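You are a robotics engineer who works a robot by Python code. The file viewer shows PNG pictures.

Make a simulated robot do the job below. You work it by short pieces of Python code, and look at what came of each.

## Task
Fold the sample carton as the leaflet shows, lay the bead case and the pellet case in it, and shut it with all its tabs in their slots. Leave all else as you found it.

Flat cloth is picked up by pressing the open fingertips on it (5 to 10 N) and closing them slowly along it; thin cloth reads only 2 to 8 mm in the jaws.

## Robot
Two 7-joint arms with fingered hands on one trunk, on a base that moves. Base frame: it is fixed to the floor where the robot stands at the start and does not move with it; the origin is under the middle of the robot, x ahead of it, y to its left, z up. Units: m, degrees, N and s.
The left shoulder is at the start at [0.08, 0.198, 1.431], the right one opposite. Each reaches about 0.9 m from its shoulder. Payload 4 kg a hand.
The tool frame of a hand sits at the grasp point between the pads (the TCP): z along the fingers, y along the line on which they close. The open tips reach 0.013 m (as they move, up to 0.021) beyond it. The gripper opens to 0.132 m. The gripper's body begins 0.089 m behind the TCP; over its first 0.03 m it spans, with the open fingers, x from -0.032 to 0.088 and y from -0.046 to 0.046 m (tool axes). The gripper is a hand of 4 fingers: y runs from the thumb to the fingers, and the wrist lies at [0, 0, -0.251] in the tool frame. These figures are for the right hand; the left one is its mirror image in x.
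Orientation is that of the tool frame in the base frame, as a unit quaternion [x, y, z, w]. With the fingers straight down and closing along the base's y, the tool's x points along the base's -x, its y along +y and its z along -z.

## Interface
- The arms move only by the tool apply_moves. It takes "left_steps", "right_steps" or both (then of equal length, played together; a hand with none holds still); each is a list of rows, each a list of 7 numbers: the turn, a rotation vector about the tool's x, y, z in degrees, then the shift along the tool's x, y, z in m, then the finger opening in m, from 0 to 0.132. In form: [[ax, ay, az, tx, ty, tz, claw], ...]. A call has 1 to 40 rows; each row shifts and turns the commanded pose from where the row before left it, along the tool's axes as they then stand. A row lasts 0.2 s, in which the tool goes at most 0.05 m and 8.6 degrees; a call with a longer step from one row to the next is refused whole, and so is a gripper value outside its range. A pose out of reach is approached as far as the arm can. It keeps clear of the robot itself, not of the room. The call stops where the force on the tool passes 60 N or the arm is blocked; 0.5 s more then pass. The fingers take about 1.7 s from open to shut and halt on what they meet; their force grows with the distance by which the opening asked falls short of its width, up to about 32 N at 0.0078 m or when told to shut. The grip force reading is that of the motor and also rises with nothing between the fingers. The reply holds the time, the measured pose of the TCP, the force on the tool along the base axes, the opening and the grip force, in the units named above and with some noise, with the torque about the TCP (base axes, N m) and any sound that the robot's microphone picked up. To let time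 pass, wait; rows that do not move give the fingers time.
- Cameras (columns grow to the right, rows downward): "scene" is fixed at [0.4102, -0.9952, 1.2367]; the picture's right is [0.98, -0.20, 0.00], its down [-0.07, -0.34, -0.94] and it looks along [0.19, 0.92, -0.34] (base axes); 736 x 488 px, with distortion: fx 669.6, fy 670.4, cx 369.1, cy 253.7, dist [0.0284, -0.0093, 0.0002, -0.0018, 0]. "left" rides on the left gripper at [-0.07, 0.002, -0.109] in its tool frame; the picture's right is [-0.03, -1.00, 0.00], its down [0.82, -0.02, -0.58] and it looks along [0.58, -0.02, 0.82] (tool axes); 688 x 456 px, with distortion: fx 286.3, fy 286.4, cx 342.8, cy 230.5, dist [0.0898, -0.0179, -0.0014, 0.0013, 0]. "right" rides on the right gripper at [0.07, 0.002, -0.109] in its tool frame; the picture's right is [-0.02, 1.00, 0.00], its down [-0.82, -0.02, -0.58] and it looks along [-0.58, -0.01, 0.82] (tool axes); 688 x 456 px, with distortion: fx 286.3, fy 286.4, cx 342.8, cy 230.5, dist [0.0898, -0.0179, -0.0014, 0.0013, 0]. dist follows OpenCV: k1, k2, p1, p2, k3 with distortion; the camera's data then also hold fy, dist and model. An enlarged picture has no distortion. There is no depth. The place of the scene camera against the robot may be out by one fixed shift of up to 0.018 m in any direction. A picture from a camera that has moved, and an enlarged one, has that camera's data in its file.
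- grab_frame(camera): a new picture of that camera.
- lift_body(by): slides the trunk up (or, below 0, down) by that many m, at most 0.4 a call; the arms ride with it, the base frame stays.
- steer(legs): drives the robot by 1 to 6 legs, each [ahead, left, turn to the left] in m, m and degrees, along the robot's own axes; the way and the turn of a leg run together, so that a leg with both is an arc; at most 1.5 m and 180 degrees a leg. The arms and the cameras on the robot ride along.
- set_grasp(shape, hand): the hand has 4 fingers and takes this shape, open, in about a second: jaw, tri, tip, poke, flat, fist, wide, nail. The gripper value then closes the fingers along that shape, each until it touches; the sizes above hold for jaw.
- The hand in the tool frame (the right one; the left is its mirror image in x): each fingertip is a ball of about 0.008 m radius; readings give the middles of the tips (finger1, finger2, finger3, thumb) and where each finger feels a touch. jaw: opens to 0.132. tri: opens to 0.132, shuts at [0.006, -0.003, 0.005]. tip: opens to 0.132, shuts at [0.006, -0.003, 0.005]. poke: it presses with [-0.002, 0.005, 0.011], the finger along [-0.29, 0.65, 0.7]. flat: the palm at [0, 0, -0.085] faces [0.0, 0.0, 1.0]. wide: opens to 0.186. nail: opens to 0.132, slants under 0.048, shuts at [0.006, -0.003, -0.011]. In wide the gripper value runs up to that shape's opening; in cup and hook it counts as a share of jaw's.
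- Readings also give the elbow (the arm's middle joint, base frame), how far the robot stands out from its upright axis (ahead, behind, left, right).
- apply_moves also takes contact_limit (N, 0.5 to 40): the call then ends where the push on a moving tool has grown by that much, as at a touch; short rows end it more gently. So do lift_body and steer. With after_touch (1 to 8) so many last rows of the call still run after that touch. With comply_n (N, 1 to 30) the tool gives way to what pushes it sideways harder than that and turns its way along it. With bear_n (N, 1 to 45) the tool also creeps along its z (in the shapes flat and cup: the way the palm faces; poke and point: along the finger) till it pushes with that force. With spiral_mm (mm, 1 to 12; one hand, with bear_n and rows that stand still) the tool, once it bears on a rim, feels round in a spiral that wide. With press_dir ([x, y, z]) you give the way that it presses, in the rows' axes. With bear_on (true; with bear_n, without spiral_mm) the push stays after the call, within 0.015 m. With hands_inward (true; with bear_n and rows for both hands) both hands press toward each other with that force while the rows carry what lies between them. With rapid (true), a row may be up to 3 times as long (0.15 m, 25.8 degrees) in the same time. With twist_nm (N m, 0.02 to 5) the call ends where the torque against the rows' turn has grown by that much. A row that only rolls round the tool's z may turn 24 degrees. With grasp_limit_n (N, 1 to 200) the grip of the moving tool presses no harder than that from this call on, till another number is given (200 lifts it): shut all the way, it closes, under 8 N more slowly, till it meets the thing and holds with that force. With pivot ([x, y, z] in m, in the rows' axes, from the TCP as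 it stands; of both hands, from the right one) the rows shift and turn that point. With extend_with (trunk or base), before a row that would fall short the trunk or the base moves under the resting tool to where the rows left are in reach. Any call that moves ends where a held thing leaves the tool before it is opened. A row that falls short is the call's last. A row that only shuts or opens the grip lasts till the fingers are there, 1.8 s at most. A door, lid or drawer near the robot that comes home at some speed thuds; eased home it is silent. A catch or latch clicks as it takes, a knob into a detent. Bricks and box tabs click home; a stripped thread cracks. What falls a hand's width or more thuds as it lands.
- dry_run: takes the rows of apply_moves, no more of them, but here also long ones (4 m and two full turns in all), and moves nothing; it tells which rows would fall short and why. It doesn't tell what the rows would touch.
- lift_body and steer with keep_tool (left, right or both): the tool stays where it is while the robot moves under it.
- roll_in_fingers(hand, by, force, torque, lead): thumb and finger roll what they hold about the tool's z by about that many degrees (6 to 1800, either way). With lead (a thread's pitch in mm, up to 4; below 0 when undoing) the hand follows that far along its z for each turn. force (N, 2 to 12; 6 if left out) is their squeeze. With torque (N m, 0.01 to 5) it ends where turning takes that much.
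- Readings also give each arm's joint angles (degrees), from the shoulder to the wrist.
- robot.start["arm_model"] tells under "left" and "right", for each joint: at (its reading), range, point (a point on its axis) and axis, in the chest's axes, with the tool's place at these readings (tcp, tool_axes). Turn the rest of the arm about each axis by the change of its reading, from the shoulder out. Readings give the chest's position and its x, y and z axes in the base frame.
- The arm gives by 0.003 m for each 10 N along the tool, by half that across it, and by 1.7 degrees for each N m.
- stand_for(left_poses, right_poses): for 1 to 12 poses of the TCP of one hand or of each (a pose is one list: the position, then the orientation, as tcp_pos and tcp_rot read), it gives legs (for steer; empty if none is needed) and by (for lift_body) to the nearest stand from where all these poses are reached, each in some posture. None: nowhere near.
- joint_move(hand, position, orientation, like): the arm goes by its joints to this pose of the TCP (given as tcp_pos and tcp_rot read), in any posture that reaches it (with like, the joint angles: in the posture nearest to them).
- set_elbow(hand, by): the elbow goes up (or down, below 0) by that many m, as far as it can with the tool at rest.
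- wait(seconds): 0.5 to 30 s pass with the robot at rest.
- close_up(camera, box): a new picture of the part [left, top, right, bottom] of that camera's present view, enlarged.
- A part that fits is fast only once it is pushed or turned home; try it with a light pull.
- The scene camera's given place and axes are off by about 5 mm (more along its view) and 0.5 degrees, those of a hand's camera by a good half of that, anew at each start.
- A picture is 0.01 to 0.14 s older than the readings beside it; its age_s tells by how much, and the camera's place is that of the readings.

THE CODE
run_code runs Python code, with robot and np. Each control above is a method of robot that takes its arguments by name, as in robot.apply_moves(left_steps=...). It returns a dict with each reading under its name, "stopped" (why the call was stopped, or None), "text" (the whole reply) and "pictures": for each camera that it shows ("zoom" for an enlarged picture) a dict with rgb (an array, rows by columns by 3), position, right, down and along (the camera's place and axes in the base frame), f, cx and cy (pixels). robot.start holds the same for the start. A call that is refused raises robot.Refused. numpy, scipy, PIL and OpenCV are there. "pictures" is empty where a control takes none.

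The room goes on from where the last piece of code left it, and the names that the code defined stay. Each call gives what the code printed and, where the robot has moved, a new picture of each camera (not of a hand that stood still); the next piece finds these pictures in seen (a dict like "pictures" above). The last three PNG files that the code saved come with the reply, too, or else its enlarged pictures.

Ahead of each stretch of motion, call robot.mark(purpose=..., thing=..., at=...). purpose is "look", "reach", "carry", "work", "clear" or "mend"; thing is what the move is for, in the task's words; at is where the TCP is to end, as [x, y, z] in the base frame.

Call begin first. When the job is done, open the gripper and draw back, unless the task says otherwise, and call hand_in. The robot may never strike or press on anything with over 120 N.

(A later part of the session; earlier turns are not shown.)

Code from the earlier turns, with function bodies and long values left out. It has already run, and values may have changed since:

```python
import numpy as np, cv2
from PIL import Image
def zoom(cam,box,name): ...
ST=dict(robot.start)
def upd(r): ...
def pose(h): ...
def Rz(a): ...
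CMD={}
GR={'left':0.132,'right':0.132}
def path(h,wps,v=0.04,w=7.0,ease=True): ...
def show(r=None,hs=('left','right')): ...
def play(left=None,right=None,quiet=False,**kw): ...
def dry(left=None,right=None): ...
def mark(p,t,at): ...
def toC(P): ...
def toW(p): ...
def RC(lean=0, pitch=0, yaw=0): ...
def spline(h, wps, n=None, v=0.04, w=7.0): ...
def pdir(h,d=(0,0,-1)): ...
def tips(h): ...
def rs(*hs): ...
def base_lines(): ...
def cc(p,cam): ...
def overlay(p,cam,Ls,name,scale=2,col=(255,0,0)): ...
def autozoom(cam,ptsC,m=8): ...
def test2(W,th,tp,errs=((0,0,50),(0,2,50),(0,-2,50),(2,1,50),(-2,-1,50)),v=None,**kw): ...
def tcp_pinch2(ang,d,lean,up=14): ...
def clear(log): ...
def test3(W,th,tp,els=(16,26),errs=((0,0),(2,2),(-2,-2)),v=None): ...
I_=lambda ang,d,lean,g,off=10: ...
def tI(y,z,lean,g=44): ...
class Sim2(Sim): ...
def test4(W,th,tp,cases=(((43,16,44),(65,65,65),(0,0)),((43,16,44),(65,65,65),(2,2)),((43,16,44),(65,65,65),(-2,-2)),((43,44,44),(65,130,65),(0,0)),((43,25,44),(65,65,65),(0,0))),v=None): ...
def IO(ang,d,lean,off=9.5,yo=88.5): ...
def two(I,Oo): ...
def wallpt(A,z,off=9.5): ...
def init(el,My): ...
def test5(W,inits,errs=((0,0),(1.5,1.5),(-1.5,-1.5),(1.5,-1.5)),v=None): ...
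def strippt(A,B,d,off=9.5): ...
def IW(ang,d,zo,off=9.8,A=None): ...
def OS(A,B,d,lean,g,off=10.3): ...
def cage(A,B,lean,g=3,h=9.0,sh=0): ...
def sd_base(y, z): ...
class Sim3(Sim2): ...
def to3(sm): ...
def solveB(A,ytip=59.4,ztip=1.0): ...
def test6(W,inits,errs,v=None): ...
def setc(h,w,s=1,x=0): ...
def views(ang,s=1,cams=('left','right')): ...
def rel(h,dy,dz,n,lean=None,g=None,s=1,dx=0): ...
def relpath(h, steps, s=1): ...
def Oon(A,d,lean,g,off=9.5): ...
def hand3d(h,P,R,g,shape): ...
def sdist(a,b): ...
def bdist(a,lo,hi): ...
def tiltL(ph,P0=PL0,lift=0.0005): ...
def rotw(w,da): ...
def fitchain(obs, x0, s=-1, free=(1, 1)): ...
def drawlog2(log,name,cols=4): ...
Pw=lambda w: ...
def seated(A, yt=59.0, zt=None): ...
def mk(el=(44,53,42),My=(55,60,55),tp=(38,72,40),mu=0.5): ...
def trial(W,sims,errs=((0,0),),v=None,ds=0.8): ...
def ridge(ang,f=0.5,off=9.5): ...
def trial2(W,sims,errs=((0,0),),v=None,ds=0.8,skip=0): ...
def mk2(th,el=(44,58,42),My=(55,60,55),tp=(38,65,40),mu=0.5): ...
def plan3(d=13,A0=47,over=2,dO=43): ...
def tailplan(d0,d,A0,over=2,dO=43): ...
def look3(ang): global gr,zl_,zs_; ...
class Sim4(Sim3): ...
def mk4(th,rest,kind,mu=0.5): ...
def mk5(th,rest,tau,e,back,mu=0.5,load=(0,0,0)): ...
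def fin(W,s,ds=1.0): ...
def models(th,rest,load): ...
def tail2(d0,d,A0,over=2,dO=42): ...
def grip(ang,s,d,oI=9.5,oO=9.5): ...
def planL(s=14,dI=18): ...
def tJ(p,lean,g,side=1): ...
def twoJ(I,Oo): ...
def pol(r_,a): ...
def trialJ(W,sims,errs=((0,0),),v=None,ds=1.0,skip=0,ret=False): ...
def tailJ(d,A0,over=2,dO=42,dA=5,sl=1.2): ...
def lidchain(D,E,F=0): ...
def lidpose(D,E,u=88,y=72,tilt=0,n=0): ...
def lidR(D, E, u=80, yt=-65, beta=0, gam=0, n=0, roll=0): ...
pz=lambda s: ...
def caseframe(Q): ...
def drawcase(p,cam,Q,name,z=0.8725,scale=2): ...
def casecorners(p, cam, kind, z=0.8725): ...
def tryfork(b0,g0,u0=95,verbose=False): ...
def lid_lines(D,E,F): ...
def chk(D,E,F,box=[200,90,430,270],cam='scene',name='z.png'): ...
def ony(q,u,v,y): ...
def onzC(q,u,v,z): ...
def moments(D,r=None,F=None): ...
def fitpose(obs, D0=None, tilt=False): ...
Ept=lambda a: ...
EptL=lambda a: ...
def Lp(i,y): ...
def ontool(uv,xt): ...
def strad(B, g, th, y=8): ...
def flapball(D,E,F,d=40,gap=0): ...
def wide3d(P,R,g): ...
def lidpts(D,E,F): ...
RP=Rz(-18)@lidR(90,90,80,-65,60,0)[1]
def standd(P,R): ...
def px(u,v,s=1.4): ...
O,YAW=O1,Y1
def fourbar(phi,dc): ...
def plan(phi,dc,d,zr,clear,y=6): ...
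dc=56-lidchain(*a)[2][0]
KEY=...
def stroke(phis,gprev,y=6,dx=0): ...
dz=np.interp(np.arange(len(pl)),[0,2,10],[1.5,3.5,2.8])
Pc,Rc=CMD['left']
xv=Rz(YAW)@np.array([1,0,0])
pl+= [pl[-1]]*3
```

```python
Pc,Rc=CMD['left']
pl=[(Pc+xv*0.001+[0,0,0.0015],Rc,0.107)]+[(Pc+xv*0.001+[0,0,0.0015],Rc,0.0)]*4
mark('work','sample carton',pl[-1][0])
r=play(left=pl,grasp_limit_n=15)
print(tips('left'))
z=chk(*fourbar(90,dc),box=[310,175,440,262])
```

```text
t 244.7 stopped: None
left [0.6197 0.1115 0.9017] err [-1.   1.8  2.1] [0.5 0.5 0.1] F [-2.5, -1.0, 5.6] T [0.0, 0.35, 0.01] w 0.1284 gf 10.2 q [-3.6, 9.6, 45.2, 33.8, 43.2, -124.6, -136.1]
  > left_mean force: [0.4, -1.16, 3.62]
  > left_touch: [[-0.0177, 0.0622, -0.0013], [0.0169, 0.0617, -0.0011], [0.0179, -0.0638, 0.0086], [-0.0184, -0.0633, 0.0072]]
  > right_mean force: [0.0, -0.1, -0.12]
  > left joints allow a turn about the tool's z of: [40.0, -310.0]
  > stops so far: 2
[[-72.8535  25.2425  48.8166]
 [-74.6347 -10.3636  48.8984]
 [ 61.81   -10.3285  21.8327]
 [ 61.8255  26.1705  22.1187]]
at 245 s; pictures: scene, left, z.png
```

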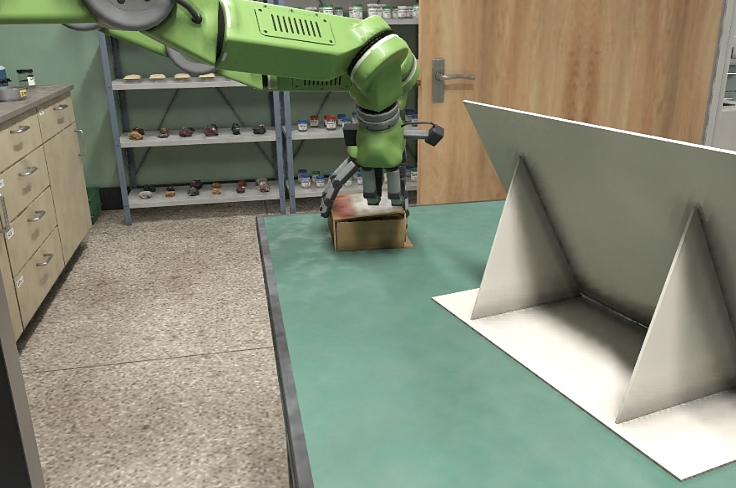

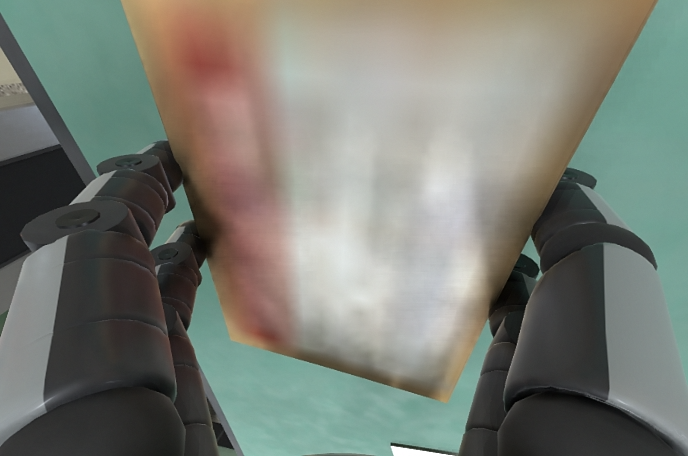

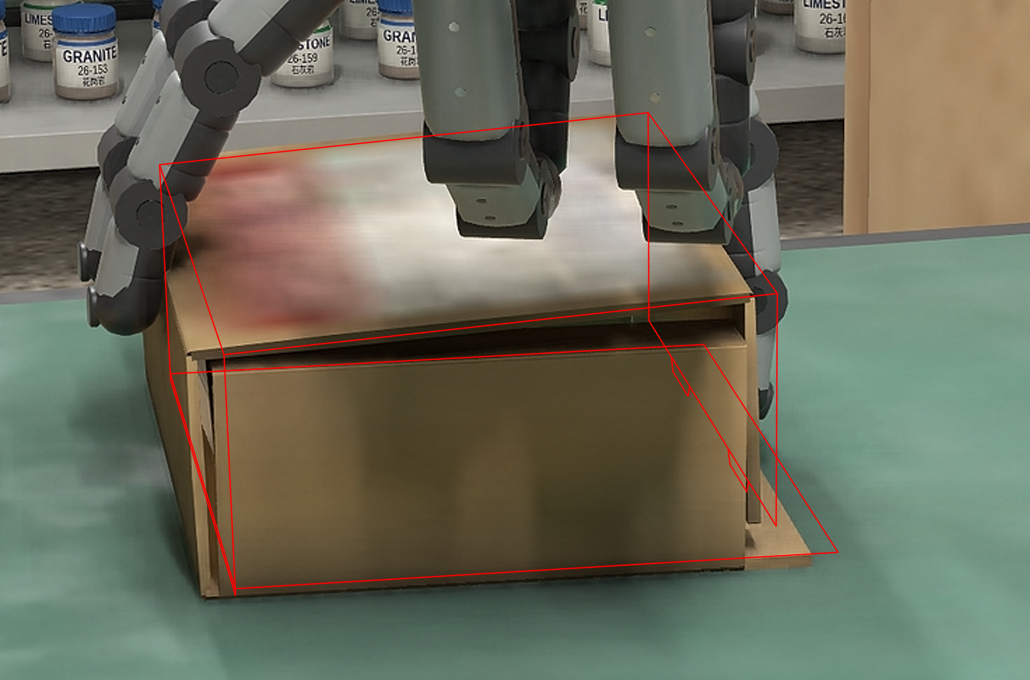

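```python
gr=robot.grab_frame(camera='right')['pictures']['right']; gl=robot.grab_frame(camera='left')['pictures']['left']
z2=zoom('right',[220,55,390,170],'zr.png')
obs=[(gl,'left',(231,339),Lp(1,-79)),(gl,'left',(446,402),Lp(2,-79)),
(z,'scene',px(811,556),(71,-79,3)),(z,'scene',px(204,594),(-58.5,-79,1.5)),(z,'scene',px(191,355),Lp(1,-79)),(z,'scene',px(750,297),Lp(2,-79)),(z,'scene',px(754,522),Lp(3,-79)),(z,'scene',px(745,346),(56,-79.7,51.5)),(z,'scene',px(213,372),(-56,-79.7,51.5))]
O1,Y1,a=fitpose(obs,[88.,88.,94.]); print(O1,Y1,a,lidchain(*a))
O,YAW=O1,Y1; print(tips('left'),tips('right'))
overlay(z2,'right',base_lines()+lid_lines(*a),'zr2.png',scale=1.5)
LH=wide3d(*pose('left'),0.122)
for y in(-55,-62,-68):
    Pt=toW([0.032,y/1000,0.076]); H=hand3d('right',Pt,RP,0,'jaw'); print(y,sdist(H,LH),sdist(H,lidpts(*a)))
```

```text
fit [-5.4  0.5 -0.3 90.5 85.9 93.7] res [0.4 1.4 0.3 0.5 1.3 1.  0.3 0.7 0.4]
[0.619 0.104 0.86 ] -3.736277917880175 [90.4728 85.8814 93.6843] [[-58.5      1.5   ]
 [-58.0626  54.4982]
 [ 58.7006  61.938 ]
 [ 58.666   10.4381]
 [ 58.6639   7.4381]]
[[-67.5304  24.7065  48.8166]
 [-69.1257 -10.9084  48.8984]
 [ 67.317  -10.161   21.8327]
 [ 67.142   26.3376  22.1187]] [[  40.4926 -121.2708   94.3439]
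 [   6.44   -110.5476   94.06  ]
 [   9.1594 -101.508    99.5134]
 [  43.7389 -113.198    99.7087]]
-55 (4.2, array([ 18., -39., 133.]), array([  8.,   7., 152.])) (-3.0, array([ 48., -65.,  68.]), array([ 49., -64.,  61.]))
-62 (10.5, array([ 18., -46., 133.]), array([  8.,   7., 152.])) (-2.7, array([ 48., -72.,  68.]), array([ 49., -74.,  61.]))
-68 (16.1, array([ 18., -52., 133.]), array([  8.,   7., 152.])) (-3.0, array([ 48., -78.,  68.]), array([ 49., -79.,  61.]))
at 245 s; pictures: zr.png, zr2.png
```

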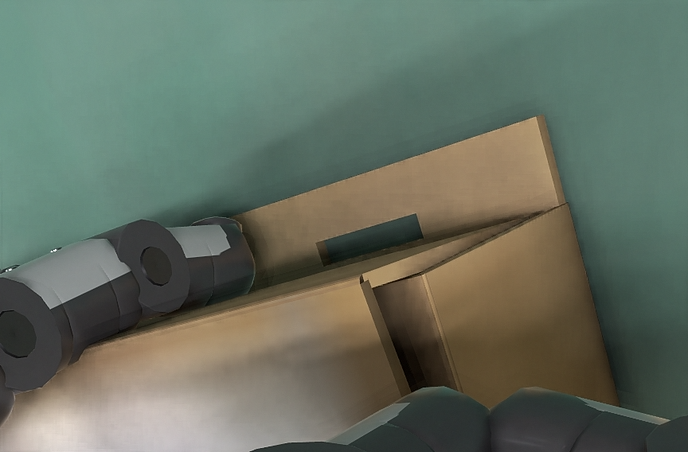

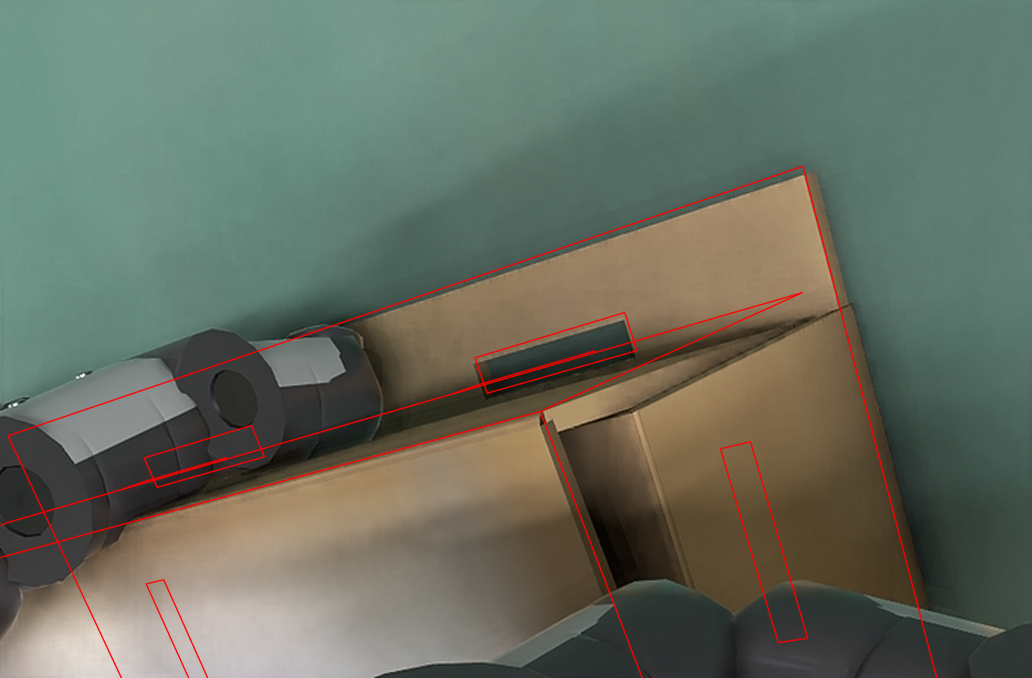

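```python
zs=zoom('scene',[385,205,425,255],'zs.png')
z2=zoom('right',[285,75,370,135],'zr.png')
print(toC(np.array(z2['position']))*1000)
```

```text
[  70.7611 -189.4475  196.9   ]
at 245 s; pictures: zs.png, zr.png
```

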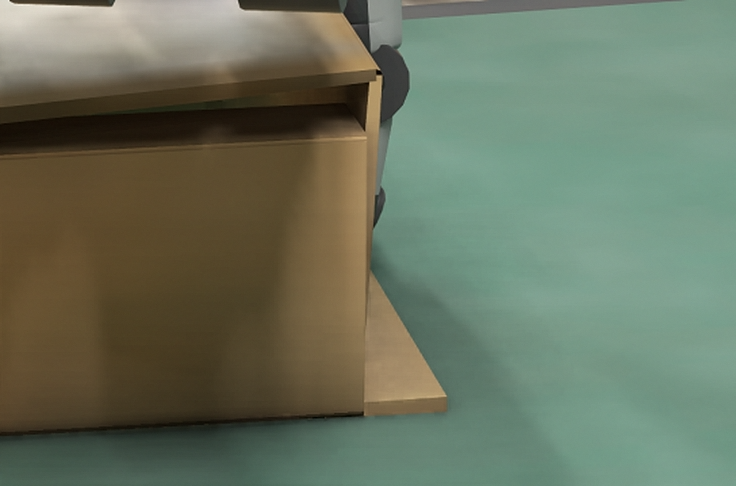

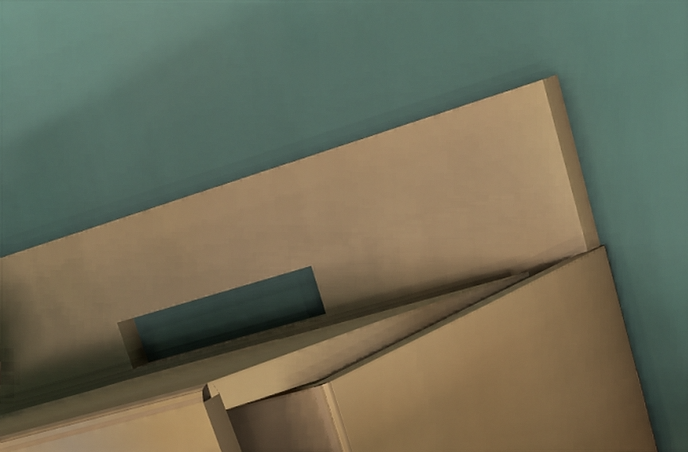

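```python
r=upd(robot.wait(seconds=0.5)); show(r,['left']); print(tips('left'),ST['left_fingertips'])
def flapx(z2,uv,zz): return onzC(cc(z2,'right'),*uv,zz)
print('slot outer',flapx(z2,(312,266),3),'slot inner?',flapx(z2,(326,314),3),'lip',flapx(z2,(543,80),3))
print('flap bottom outer corner',flapx(z2,(529,272),10.4),'flap top outer',flapx(z2,(207,384),62),'wall top',flapx(z2,(328,383),51.5),'wall foot',flapx(z2,(604,245),1.5))
```

```text
t 245.7 stopped: None
left [0.6207 0.1107 0.903 ] err [-0.   1.   3.4] [0.4 0.8 0.1] F [-0.8, -0.2, 6.6] T [0.0, 0.39, 0.01] w 0.1241 gf 15.2 q [-3.5, 9.9, 45.1, 33.5, 43.4, -124.7, -136.1]
  > left_mean force: [-0.52, -0.98, 6.13]
  > left_touch: [[-0.0184, 0.062, 0.0001], [0.0179, 0.0609, 0.0], [0.0187, -0.0553, -0.0311], [-0.0176, -0.0562, -0.0301]]
  > right_mean force: [-0.17, -0.4, 0.06]
  > stops so far: 2
[[-64.7635  23.5906  49.6748]
 [-64.6482 -11.8076  49.2104]
 [ 65.5215 -10.1495  21.9641]
 [ 65.4492  25.6452  23.1364]] [[-0.0173, 0.0658, 0.0071], [0.0181, 0.0659, 0.0074], [0.0176, -0.0671, 0.0073], [-0.0182, -0.0671, 0.0063]]
slot outer [ 60.7782 -48.704    3.    ] slot inner? [ 56.187  -48.5886   3.    ] lip [ 69.9873 -78.938    3.    ]
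flap bottom outer corner [ 55.5513 -76.8154  10.4   ] flap top outer [ 58.5586 -79.3885  62.    ] wall top [ 55.3527 -82.0652  51.5   ] wall foot [ 55.2896 -79.8846   1.5   ]
at 246 s; pictures: scene, left
```

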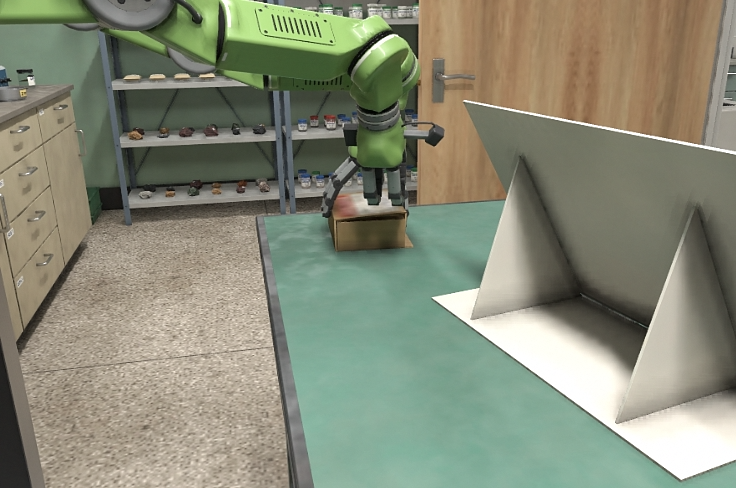

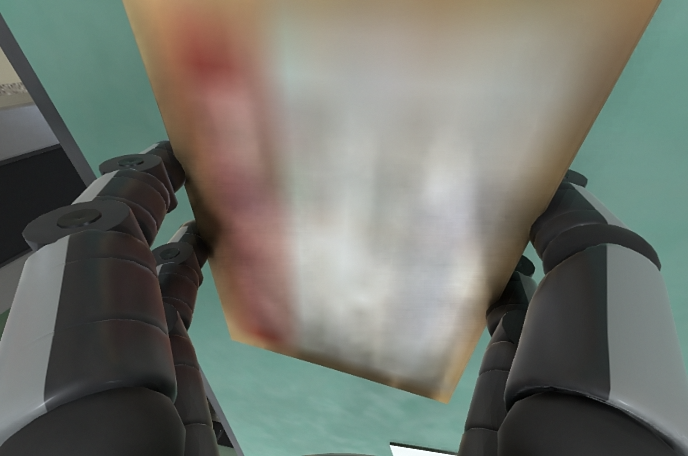

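```python
O=toW([-0.0009,0,0]); rs('right')
Pc,Rc=CMD['left']; Pc=Pc+[0,0,0.0015]
pl=[(Pc,Rc,0.128)]*7
Pt=toW([0.030,-0.060,0.083])
pr=spline('right',[(toW([0.027,-0.078,0.094]),RP,0.0),(Pt,RP,0.0)],n=5)
print([sdist(hand3d('right',p[0],RP,0,'jaw'),lidpts(*a))[0] for p in pr])
d=dry(right=pr+[(Pt-[0,0,0.02],RP,0.0)])
mark('work','sample carton',Pt)
r=play(left=pl,right=pr)
print(tips('left'),tips('right'))
zs=zoom('scene',[320,190,430,262],'zs.png')
```

```text
[29.2, 21.5, 15.6, 9.5, 3.6]
every row is in reach
right fingertips at the last pose, as now bent (base frame): [[0.66, 0.034, 0.918], [0.627, 0.047, 0.918], [0.63, 0.055, 0.923], [0.664, 0.042, 0.923]]
t 247.6 stopped: None
left [0.6208 0.1109 0.9032] err [0.1 1.2 2.1] [0.3 0.  0.1] F [-1.3, -1.7, 2.3] T [0.04, 0.05, 0.04] w 0.1262 gf 5.3 q [-3.6, 8.7, 46.2, 34.4, 43.6, -125.0, -135.8]
right [0.6445 0.0424 0.9448] err [0.3 0.2 1.8] [-0.  -0.1  0. ] F [-0.6, 0.3, -0.4] T [-0.01, -0.04, -0.03] w 0.0 gf 15.1 q [-23.7, -3.9, 81.4, 2.1, 43.3, -69.7, 145.9]
  > left_mean force: [-0.45, -0.7, 1.39]
  > left_touch: [[-0.0176, 0.0621, -0.0002], [0.0177, 0.0619, -0.0005], [0.0178, -0.0557, -0.0294], [-0.0175, -0.0546, -0.03]]
  > right_mean force: [-0.03, 0.4, 0.07]
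  > left joints allow a turn about the tool's z of: [40.0, -310.0]
  > right joints allow a turn about the tool's z of: [20.0, -330.0]
  > stops so far: 2
[[-65.8773  23.7797  48.4236]
 [-66.3462 -11.03    49.3799]
 [ 65.5089 -10.3297  21.7909]
 [ 65.0381  25.1567  23.8742]] [[ 46.6074 -67.6169  78.2439]
 [ 12.5548 -56.8938  77.96  ]
 [ 15.2742 -47.8542  83.4134]
 [ 49.8536 -59.5441  83.6087]]
at 248 s; pictures: scene, right, zs.png
```

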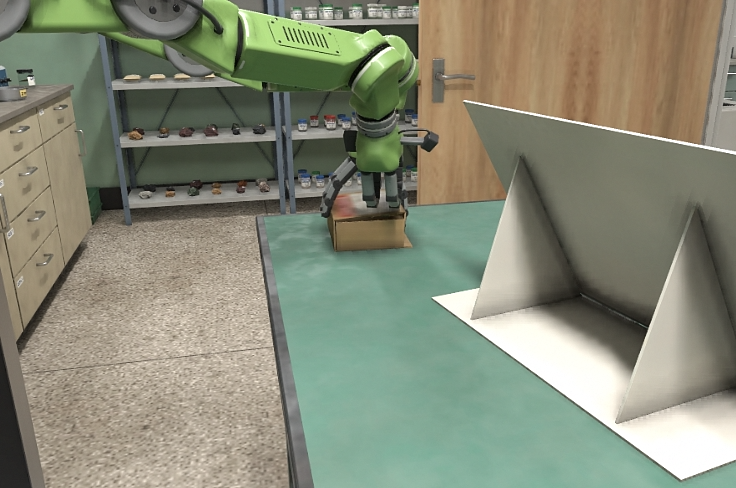

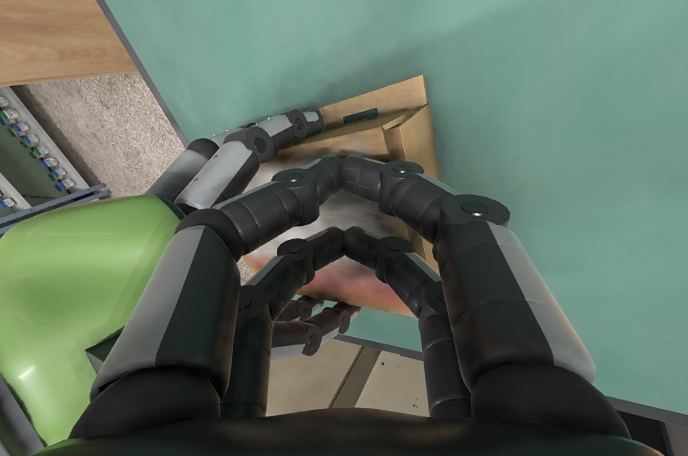

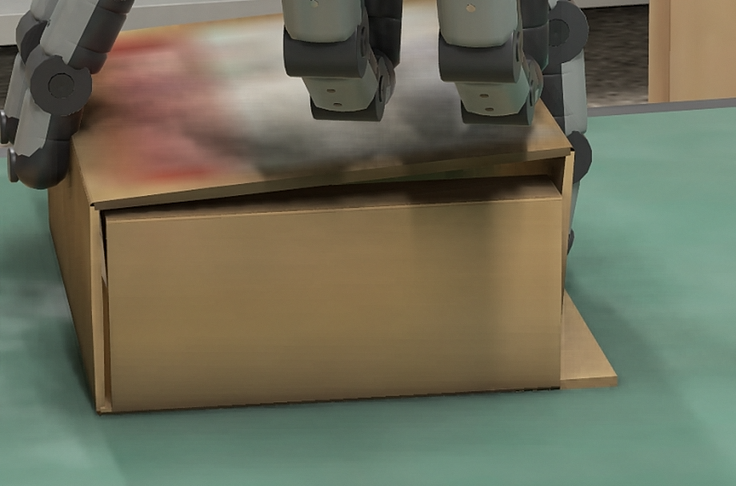

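```python
Pc,Rc=CMD['left']
mark('work','sample carton',Pc)
r=play(left=[(Pc,Rc,0.132)]*3)
print(tips('left'),ST['left_fingertips'])
zs=zoom('scene',[320,190,430,262],'zs.png')
z2=zoom('right',[300,65,450,165],'zr.png')
```

```text
t 249.8 stopped: None
left [0.6209 0.1101 0.9005] err [ 0.2  0.4 -0.6] [ 0.3 -0.   0.2] F [-0.1, 1.0, 0.2] T [0.03, -0.08, 0.02] w 0.1296 gf 0.0 q [-3.8, 8.4, 46.5, 34.6, 43.6, -125.0, -135.7]
  > left_mean force: [-0.12, 0.19, 0.27]
  > left_touch: [[-0.0172, 0.0644, -0.0002], [0.0176, 0.0641, -0.0009], [0.0182, -0.0619, 0.0084], [-0.0177, -0.0623, 0.0083]]
  > right_mean force: [-0.11, 0.18, 0.07]
  > left joints allow a turn about the tool's z of: [40.0, -310.0]
  > stops so far: 2
[[-68.761   22.7514  48.6285]
 [-67.4939 -11.8361  48.0833]
 [ 68.8729 -11.3379  21.1406]
 [ 68.4797  25.2656  19.9941]] [[-0.0172, 0.0712, 0.0056], [0.0174, 0.0702, 0.0058], [0.0183, -0.0688, 0.0063], [-0.0183, -0.069, 0.0076]]
at 250 s; pictures: scene, left, zs.png, zr.png
```

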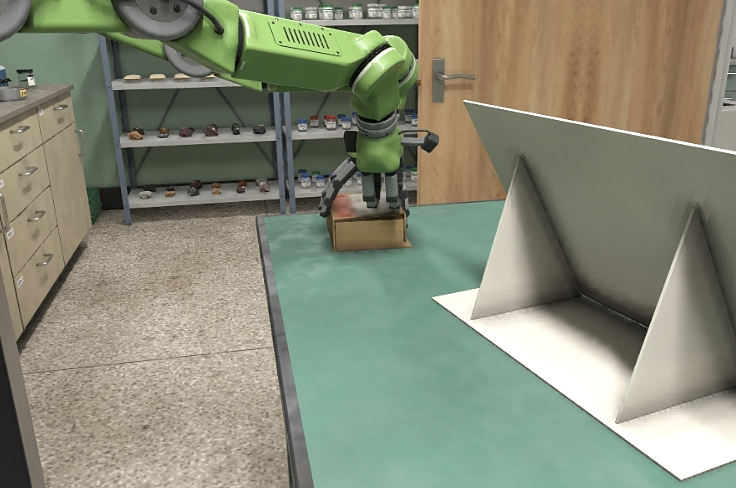

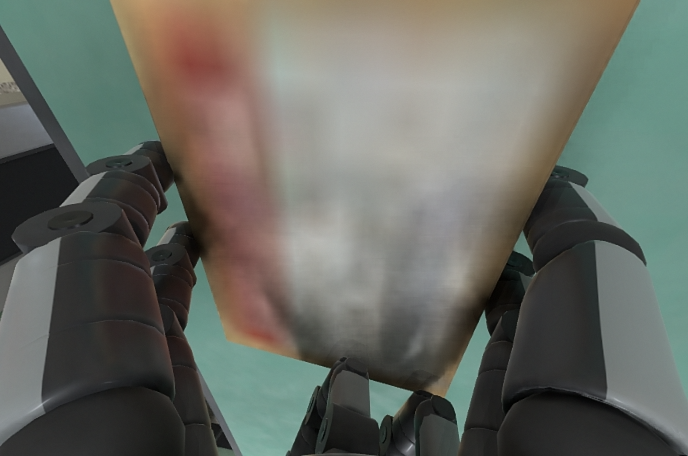

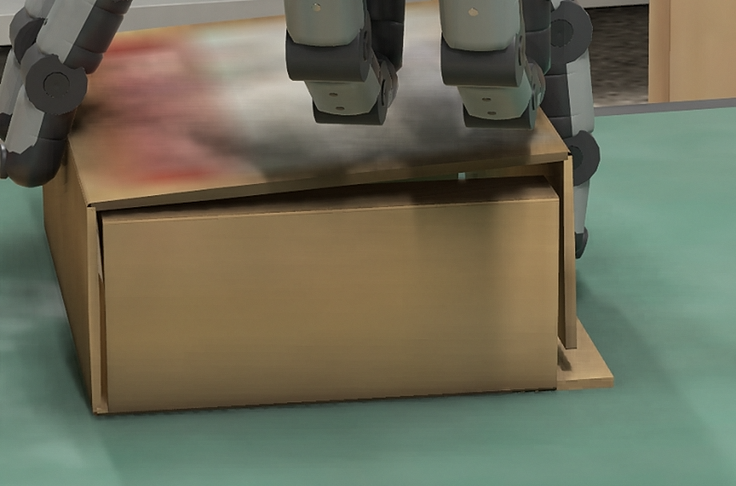

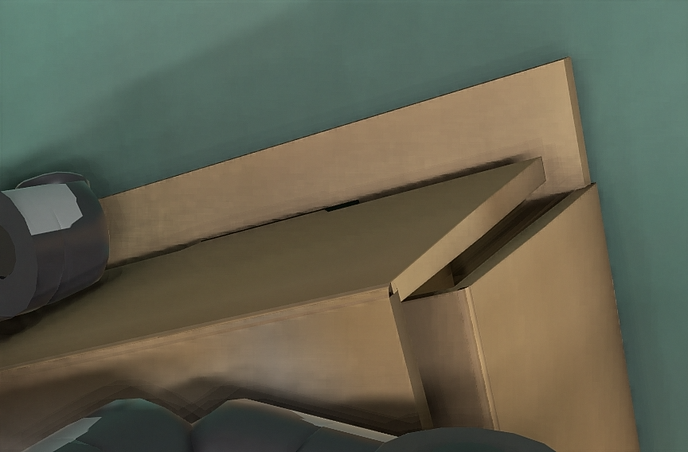

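```python
rs('right')
P1=CMD['right'][0]-[0,0,0.007]
mark('work','sample carton',P1-[0,0,0.007])
r=play(right=path('right',[(P1,RP,0.0,2),(P1,RP,0.0,8)]),bear_n=12,bear_on=True,press_dir=pdir('right'))
print(tips('left'),tips('right'))
zs=zoom('scene',[320,190,430,262],'zs.png')
z2=zoom('right',[300,55,460,165],'zr.png')
```

```text
t 252.3 stopped: None
right [0.6447 0.0428 0.9274] err [ 0.8  1.  -9.1] [ 0.2 -0.2  0.1] F [-0.8, -2.6, 11.6] T [-0.01, 0.12, 0.07] w 0.0 gf 15.8 q [-23.6, -2.3, 77.7, 2.2, 43.2, -67.5, 144.0]
  > left_mean force: [1.34, 0.69, -0.81]
  > left_touch: [[-0.018, 0.063, -0.001], [0.0179, 0.063, -0.0008], [0.0174, -0.0618, 0.0077], [-0.0185, -0.0619, 0.0083]]
  > right_mean force: [-2.28, -1.6, 10.94]
  > right_still pressing with: 12
  > right joints allow a turn about the tool's z of: [30.0, -330.0]
  > heard: click, click
  > stops so far: 2
[[-69.1912  21.2424  48.7156]
 [-69.2175 -14.8604  48.7249]
 [ 67.0198 -13.0226  21.199 ]
 [ 66.6328  23.584   20.1528]] [[ 46.2879 -66.1315  62.2252]
 [ 12.7142 -55.2323  61.4806]
 [ 16.4959 -46.1053  65.8356]
 [ 51.0165 -58.9522  66.4828]]
at 252 s; pictures: scene, right, zs.png, zr.png
```

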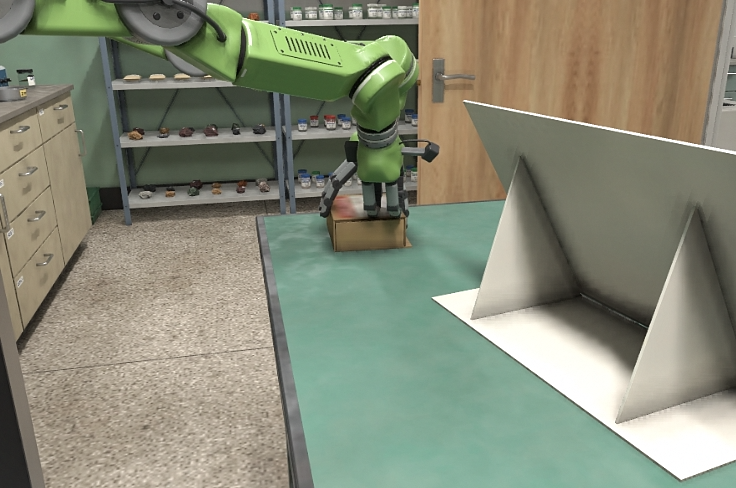

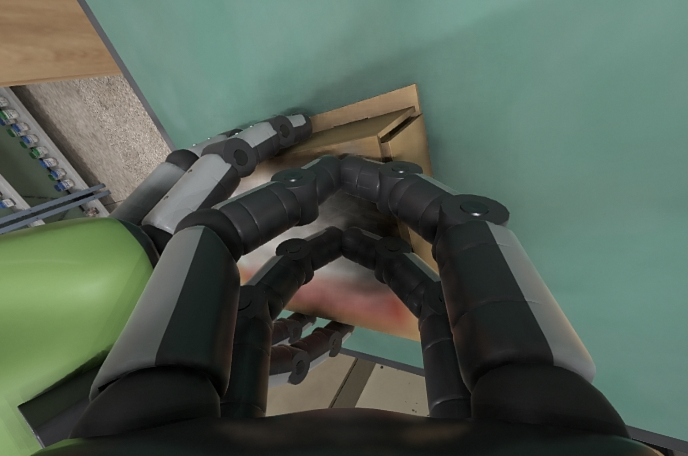

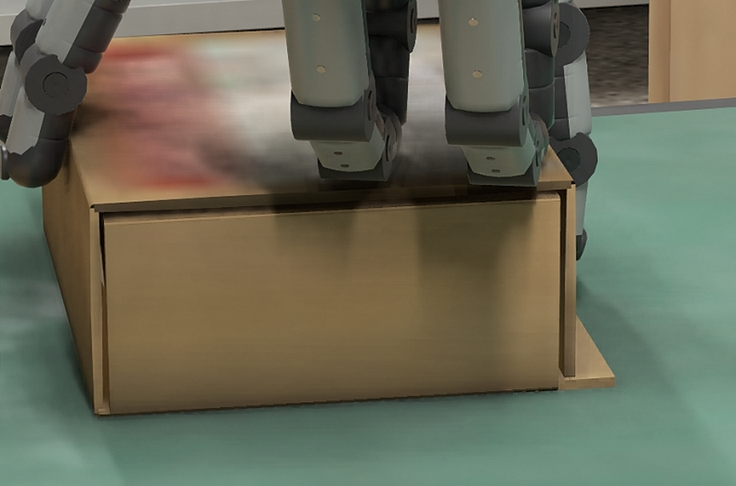

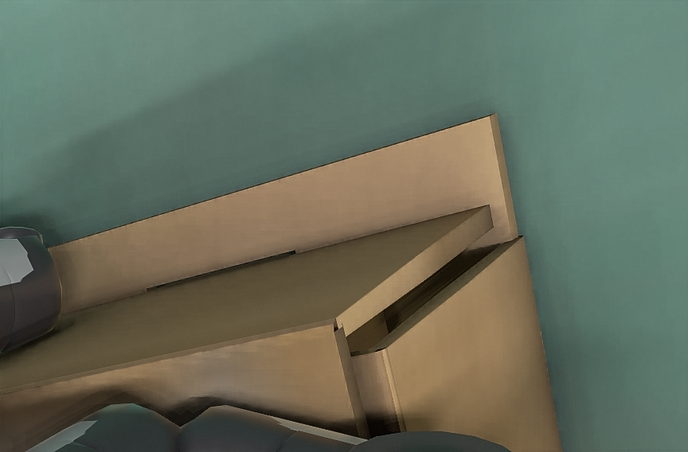

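```python
rs('left','right')
PLc,RLc=CMD['left']; PRc=CMD['right'][0].copy()
CMD['right']=(PRc-[0,0,0.004],RP)
pl=path('left',[(PLc,RLc,0.165,2)])
sv=(CMD['left'],GR['left']); CMD['left']=(pl[-1][0],pl[-1][1]); GR['left']=0.165
pl+=spline('left',[(PLc+[0.001,0.008,0.055],RLc,0.17),(toW([0.055,0.11,0.165]),RC(5,-4,90),0.17)],n=8)
CMD['left'],GR['left']=sv
pr=[(CMD['right'][0],RP,0.0)]*2+spline('right',[(PRc+[0,-0.004,0.035],RP,0.01),(toW([0.01,-0.13,0.165]),RP,0.09)],n=8)
a=[90,90,90]; L_=lidpts(*a)
print([sdist(wide3d(*p),L_)[0] for p in pl]); print([sdist(wide3d(*p),hand3d('right',q_[0],q_[1],q_[2]*1000,'jaw'))[0] for p,q_ in zip(pl,pr)]); print([standd(p[0],p[1]) for p in pr])
d=dry(left=pl,right=pr)
```

```text
[7.9, 13.5, 21.4, 29.9, 43.6, 62.7, 83.3, 102.8, 112.4, 116.8]
[11.2, 11.2, 10.0, 16.5, 27.7, 47.4, 75.6, 103.8, 133.1, 159.1]
[139, 139, 143, 148, 153, 158, 164, 168, 172, 175]
every row is in reach
left fingertips at the last pose, as now bent (base frame): [[0.612, 0.234, 1.023], [0.61, 0.199, 1.026], [0.748, 0.189, 1.015], [0.75, 0.225, 1.012]]
right fingertips at the last pose, as now bent (base frame): [[0.635, -0.036, 1.018], [0.602, -0.023, 1.018], [0.605, -0.014, 1.022], [0.639, -0.028, 1.023]]
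at 252 s; pictures: scene
```

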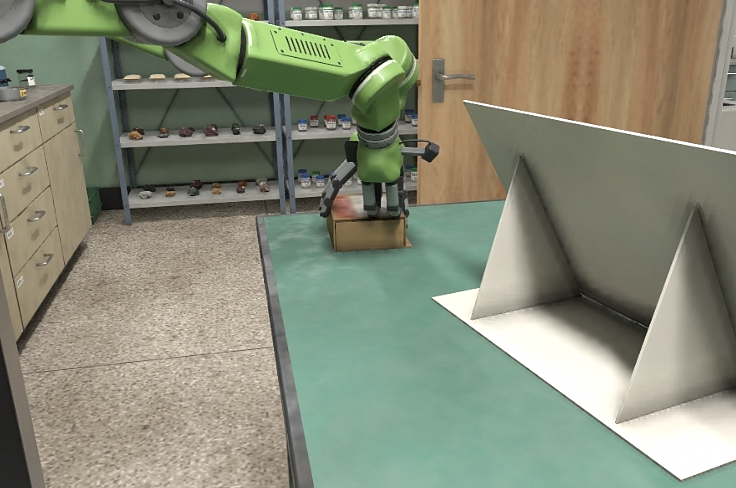

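```python
pr=[(CMD['right'][0],RP,0.0)]*2+spline('right',[(PRc+[-0.002,-0.004,0.04],RP,0.006),(toW([-0.015,-0.125,0.17]),RP,0.09)],n=8)
print([sdist(hand3d('right',q_[0],q_[1],q_[2]*1000,'jaw'),L_)[0] for q_ in pr])
mark('clear','sample carton',pr[-1][0])
r=play(left=pl+[pl[-1]],right=pr,grasp_limit_n=200)
zs=zoom('scene',[320,190,430,262],'zs.png')
gz=autozoom('left',[(x,y,z_) for x in(-62,73) for y in(-82,82) for z_ in(0,58)]); Image.fromarray(gz[-1]['rgb']).save('zl.png')
gz2=autozoom('right',[(x,y,z_) for x in(-62,73) for y in(-82,82) for z_ in(0,58)]); Image.fromarray(gz2[-1]['rgb']).save('zr.png')
```

```text
[-7.9, -7.9, 18.5, 38.3, 52.4, 64.6, 76.3, 87.6, 98.8, 108.2]
t 256.2 stopped: None
left [0.6803 0.2096 1.0272] err [ 0.1 -0.6  2.2] [0.1 0.3 0.1] F [0.0, 0.0, -0.8] T [0.03, 0.01, 0.02] w 0.1682 gf 0.1 q [10.2, 17.3, 55.8, 30.1, 57.1, -138.9, -139.7]
right [ 0.5959 -0.0208  1.0287] err [ 0.9 -1.1 -1.3] [ 0.1 -0.1  0.2] F [0.3, 0.1, 0.1] T [0.0, 0.02, 0.0] w 0.0858 gf 0.1 q [-17.9, -31.2, 93.8, 37.6, 52.2, -96.4, 159.0]
  > left joints allow a turn about the tool's z of: [50.0, -320.0]
  > right joints allow a turn about the tool's z of: [10.0, -350.0]
  > stops so far: 2
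at 256 s; pictures: scene, right, left, zs.png, zl.png, zr.png
```

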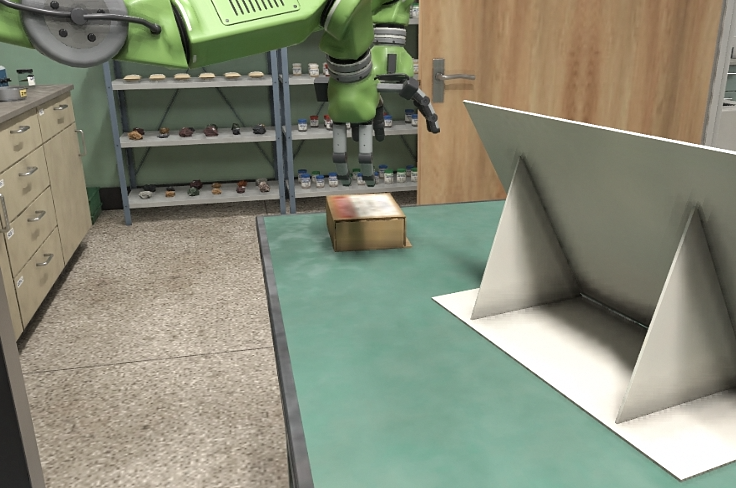

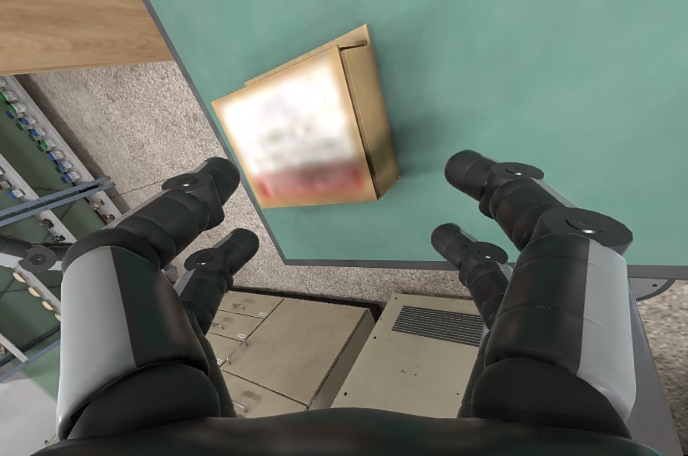

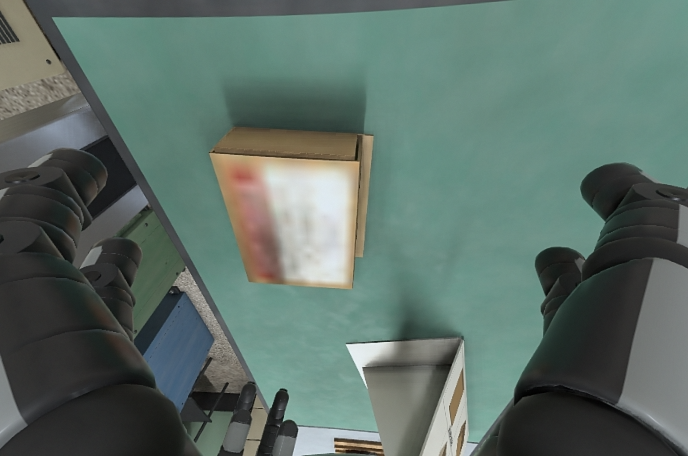

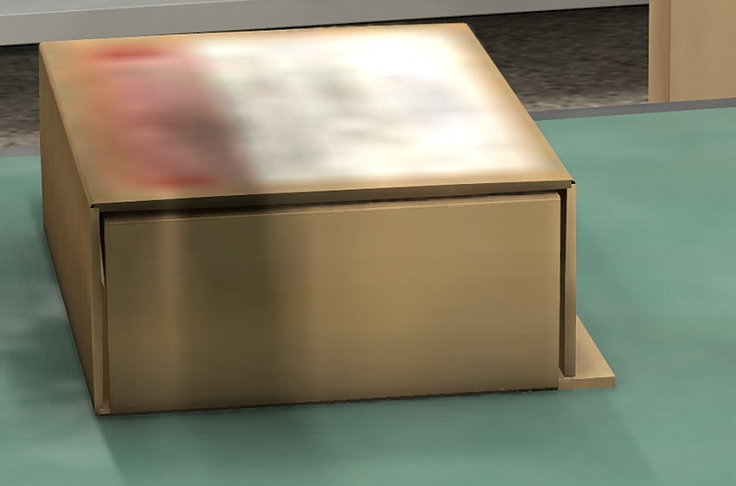

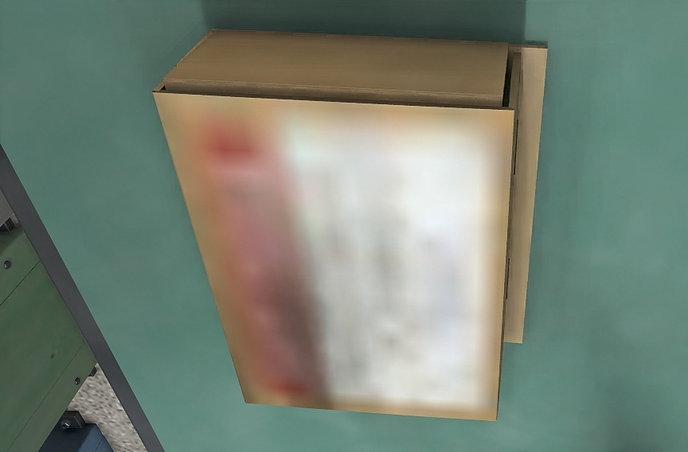

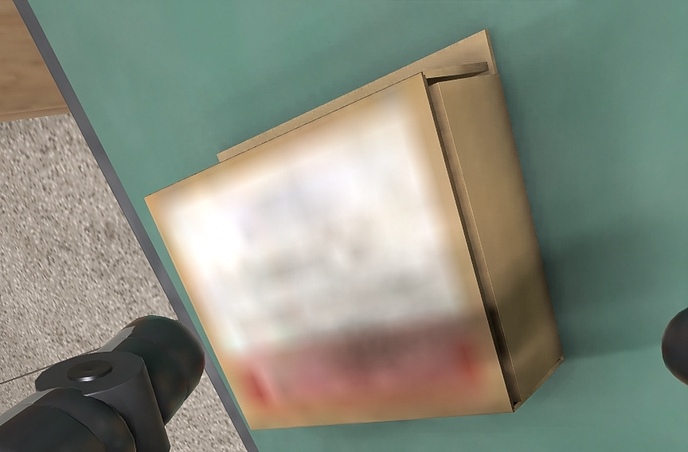

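```python
r=upd(robot.wait(seconds=4)); print([l for l in r['text'].split('\n') if 'heard' in l])
zs=zoom('scene',[380,205,425,255],'zs.png')
zl=zoom('left',[330,122,395,270],'zl.png')
z=zoom('scene',[320,190,430,262],'z.png')
obs=[(z,'scene',(615,377),(71,-79,3)),(z,'scene',(98,410),(-58.5,-79,1.5)),(z,'scene',(93,207),Lp(1,-79)),(z,'scene',(572,184),Lp(2,-79)),(z,'scene',(570,376),Lp(3,-79)),(z,'scene',(560,196),(56,-79.7,51.5)),(z,'scene',(105,222),(-56,-79.7,51.5)),(z,'scene',(466,24),Lp(2,79)),(z,'scene',(40,44),Lp(1,79))]
O1,Y1,a=fitpose(obs,[90.,90.,90.]); print(O1,Y1,a,lidchain(*a))
```

```text
[]
fit [-0.8 -1.6  0.2 90.4 89.5 89.5] res [0.1 0.6 0.3 0.6 0.5 0.3 0.4 0.5 0.7]
[0.6173 0.1024 0.86  ] -3.5829018801190378 [90.4348 89.4897 89.5398] [[-58.5      1.5   ]
 [-58.0978  54.4985]
 [ 58.9021  54.6526]
 [ 59.3835   3.1549]
 [ 59.4116   0.155 ]]
at 260 s; pictures: scene, zs.png, zl.png, z.png
```

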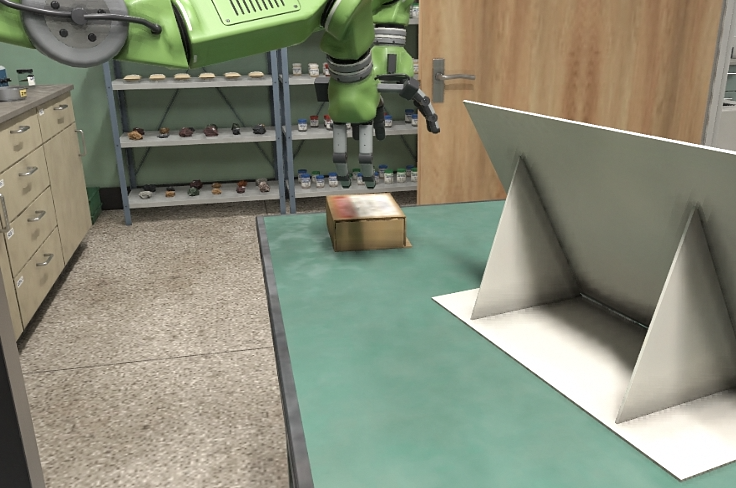

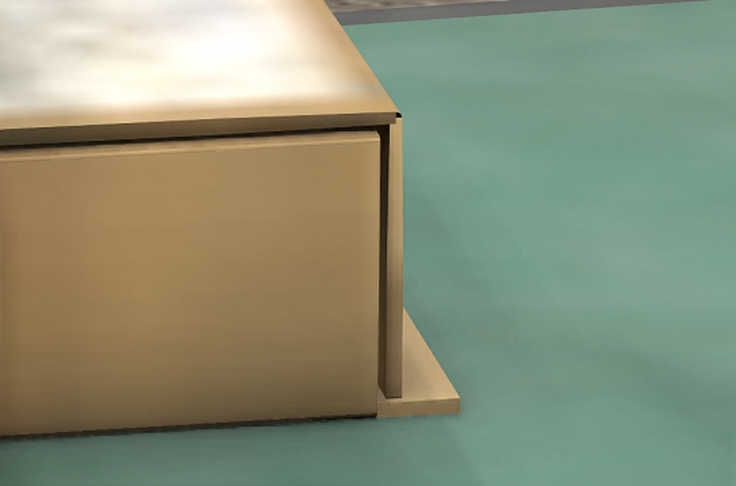

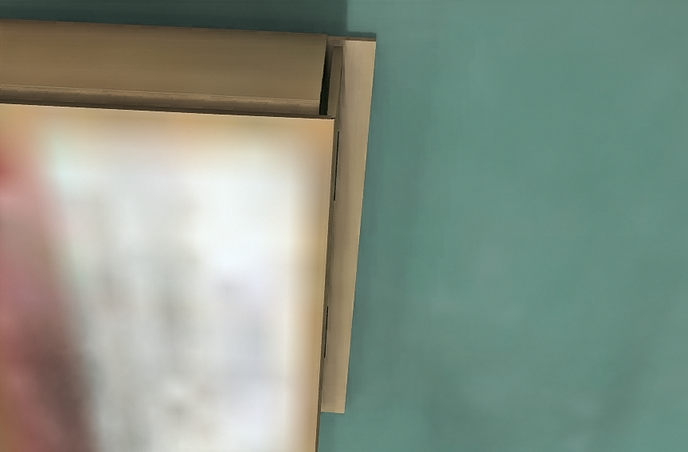

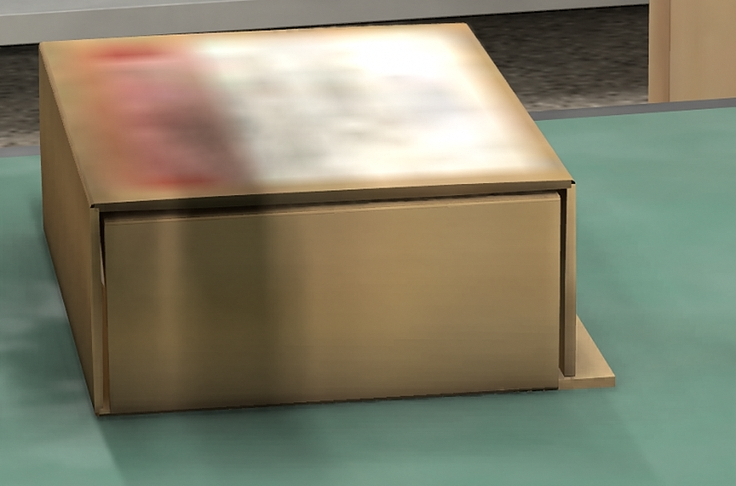

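Request:
hand_in()

```text
Handed in.
```

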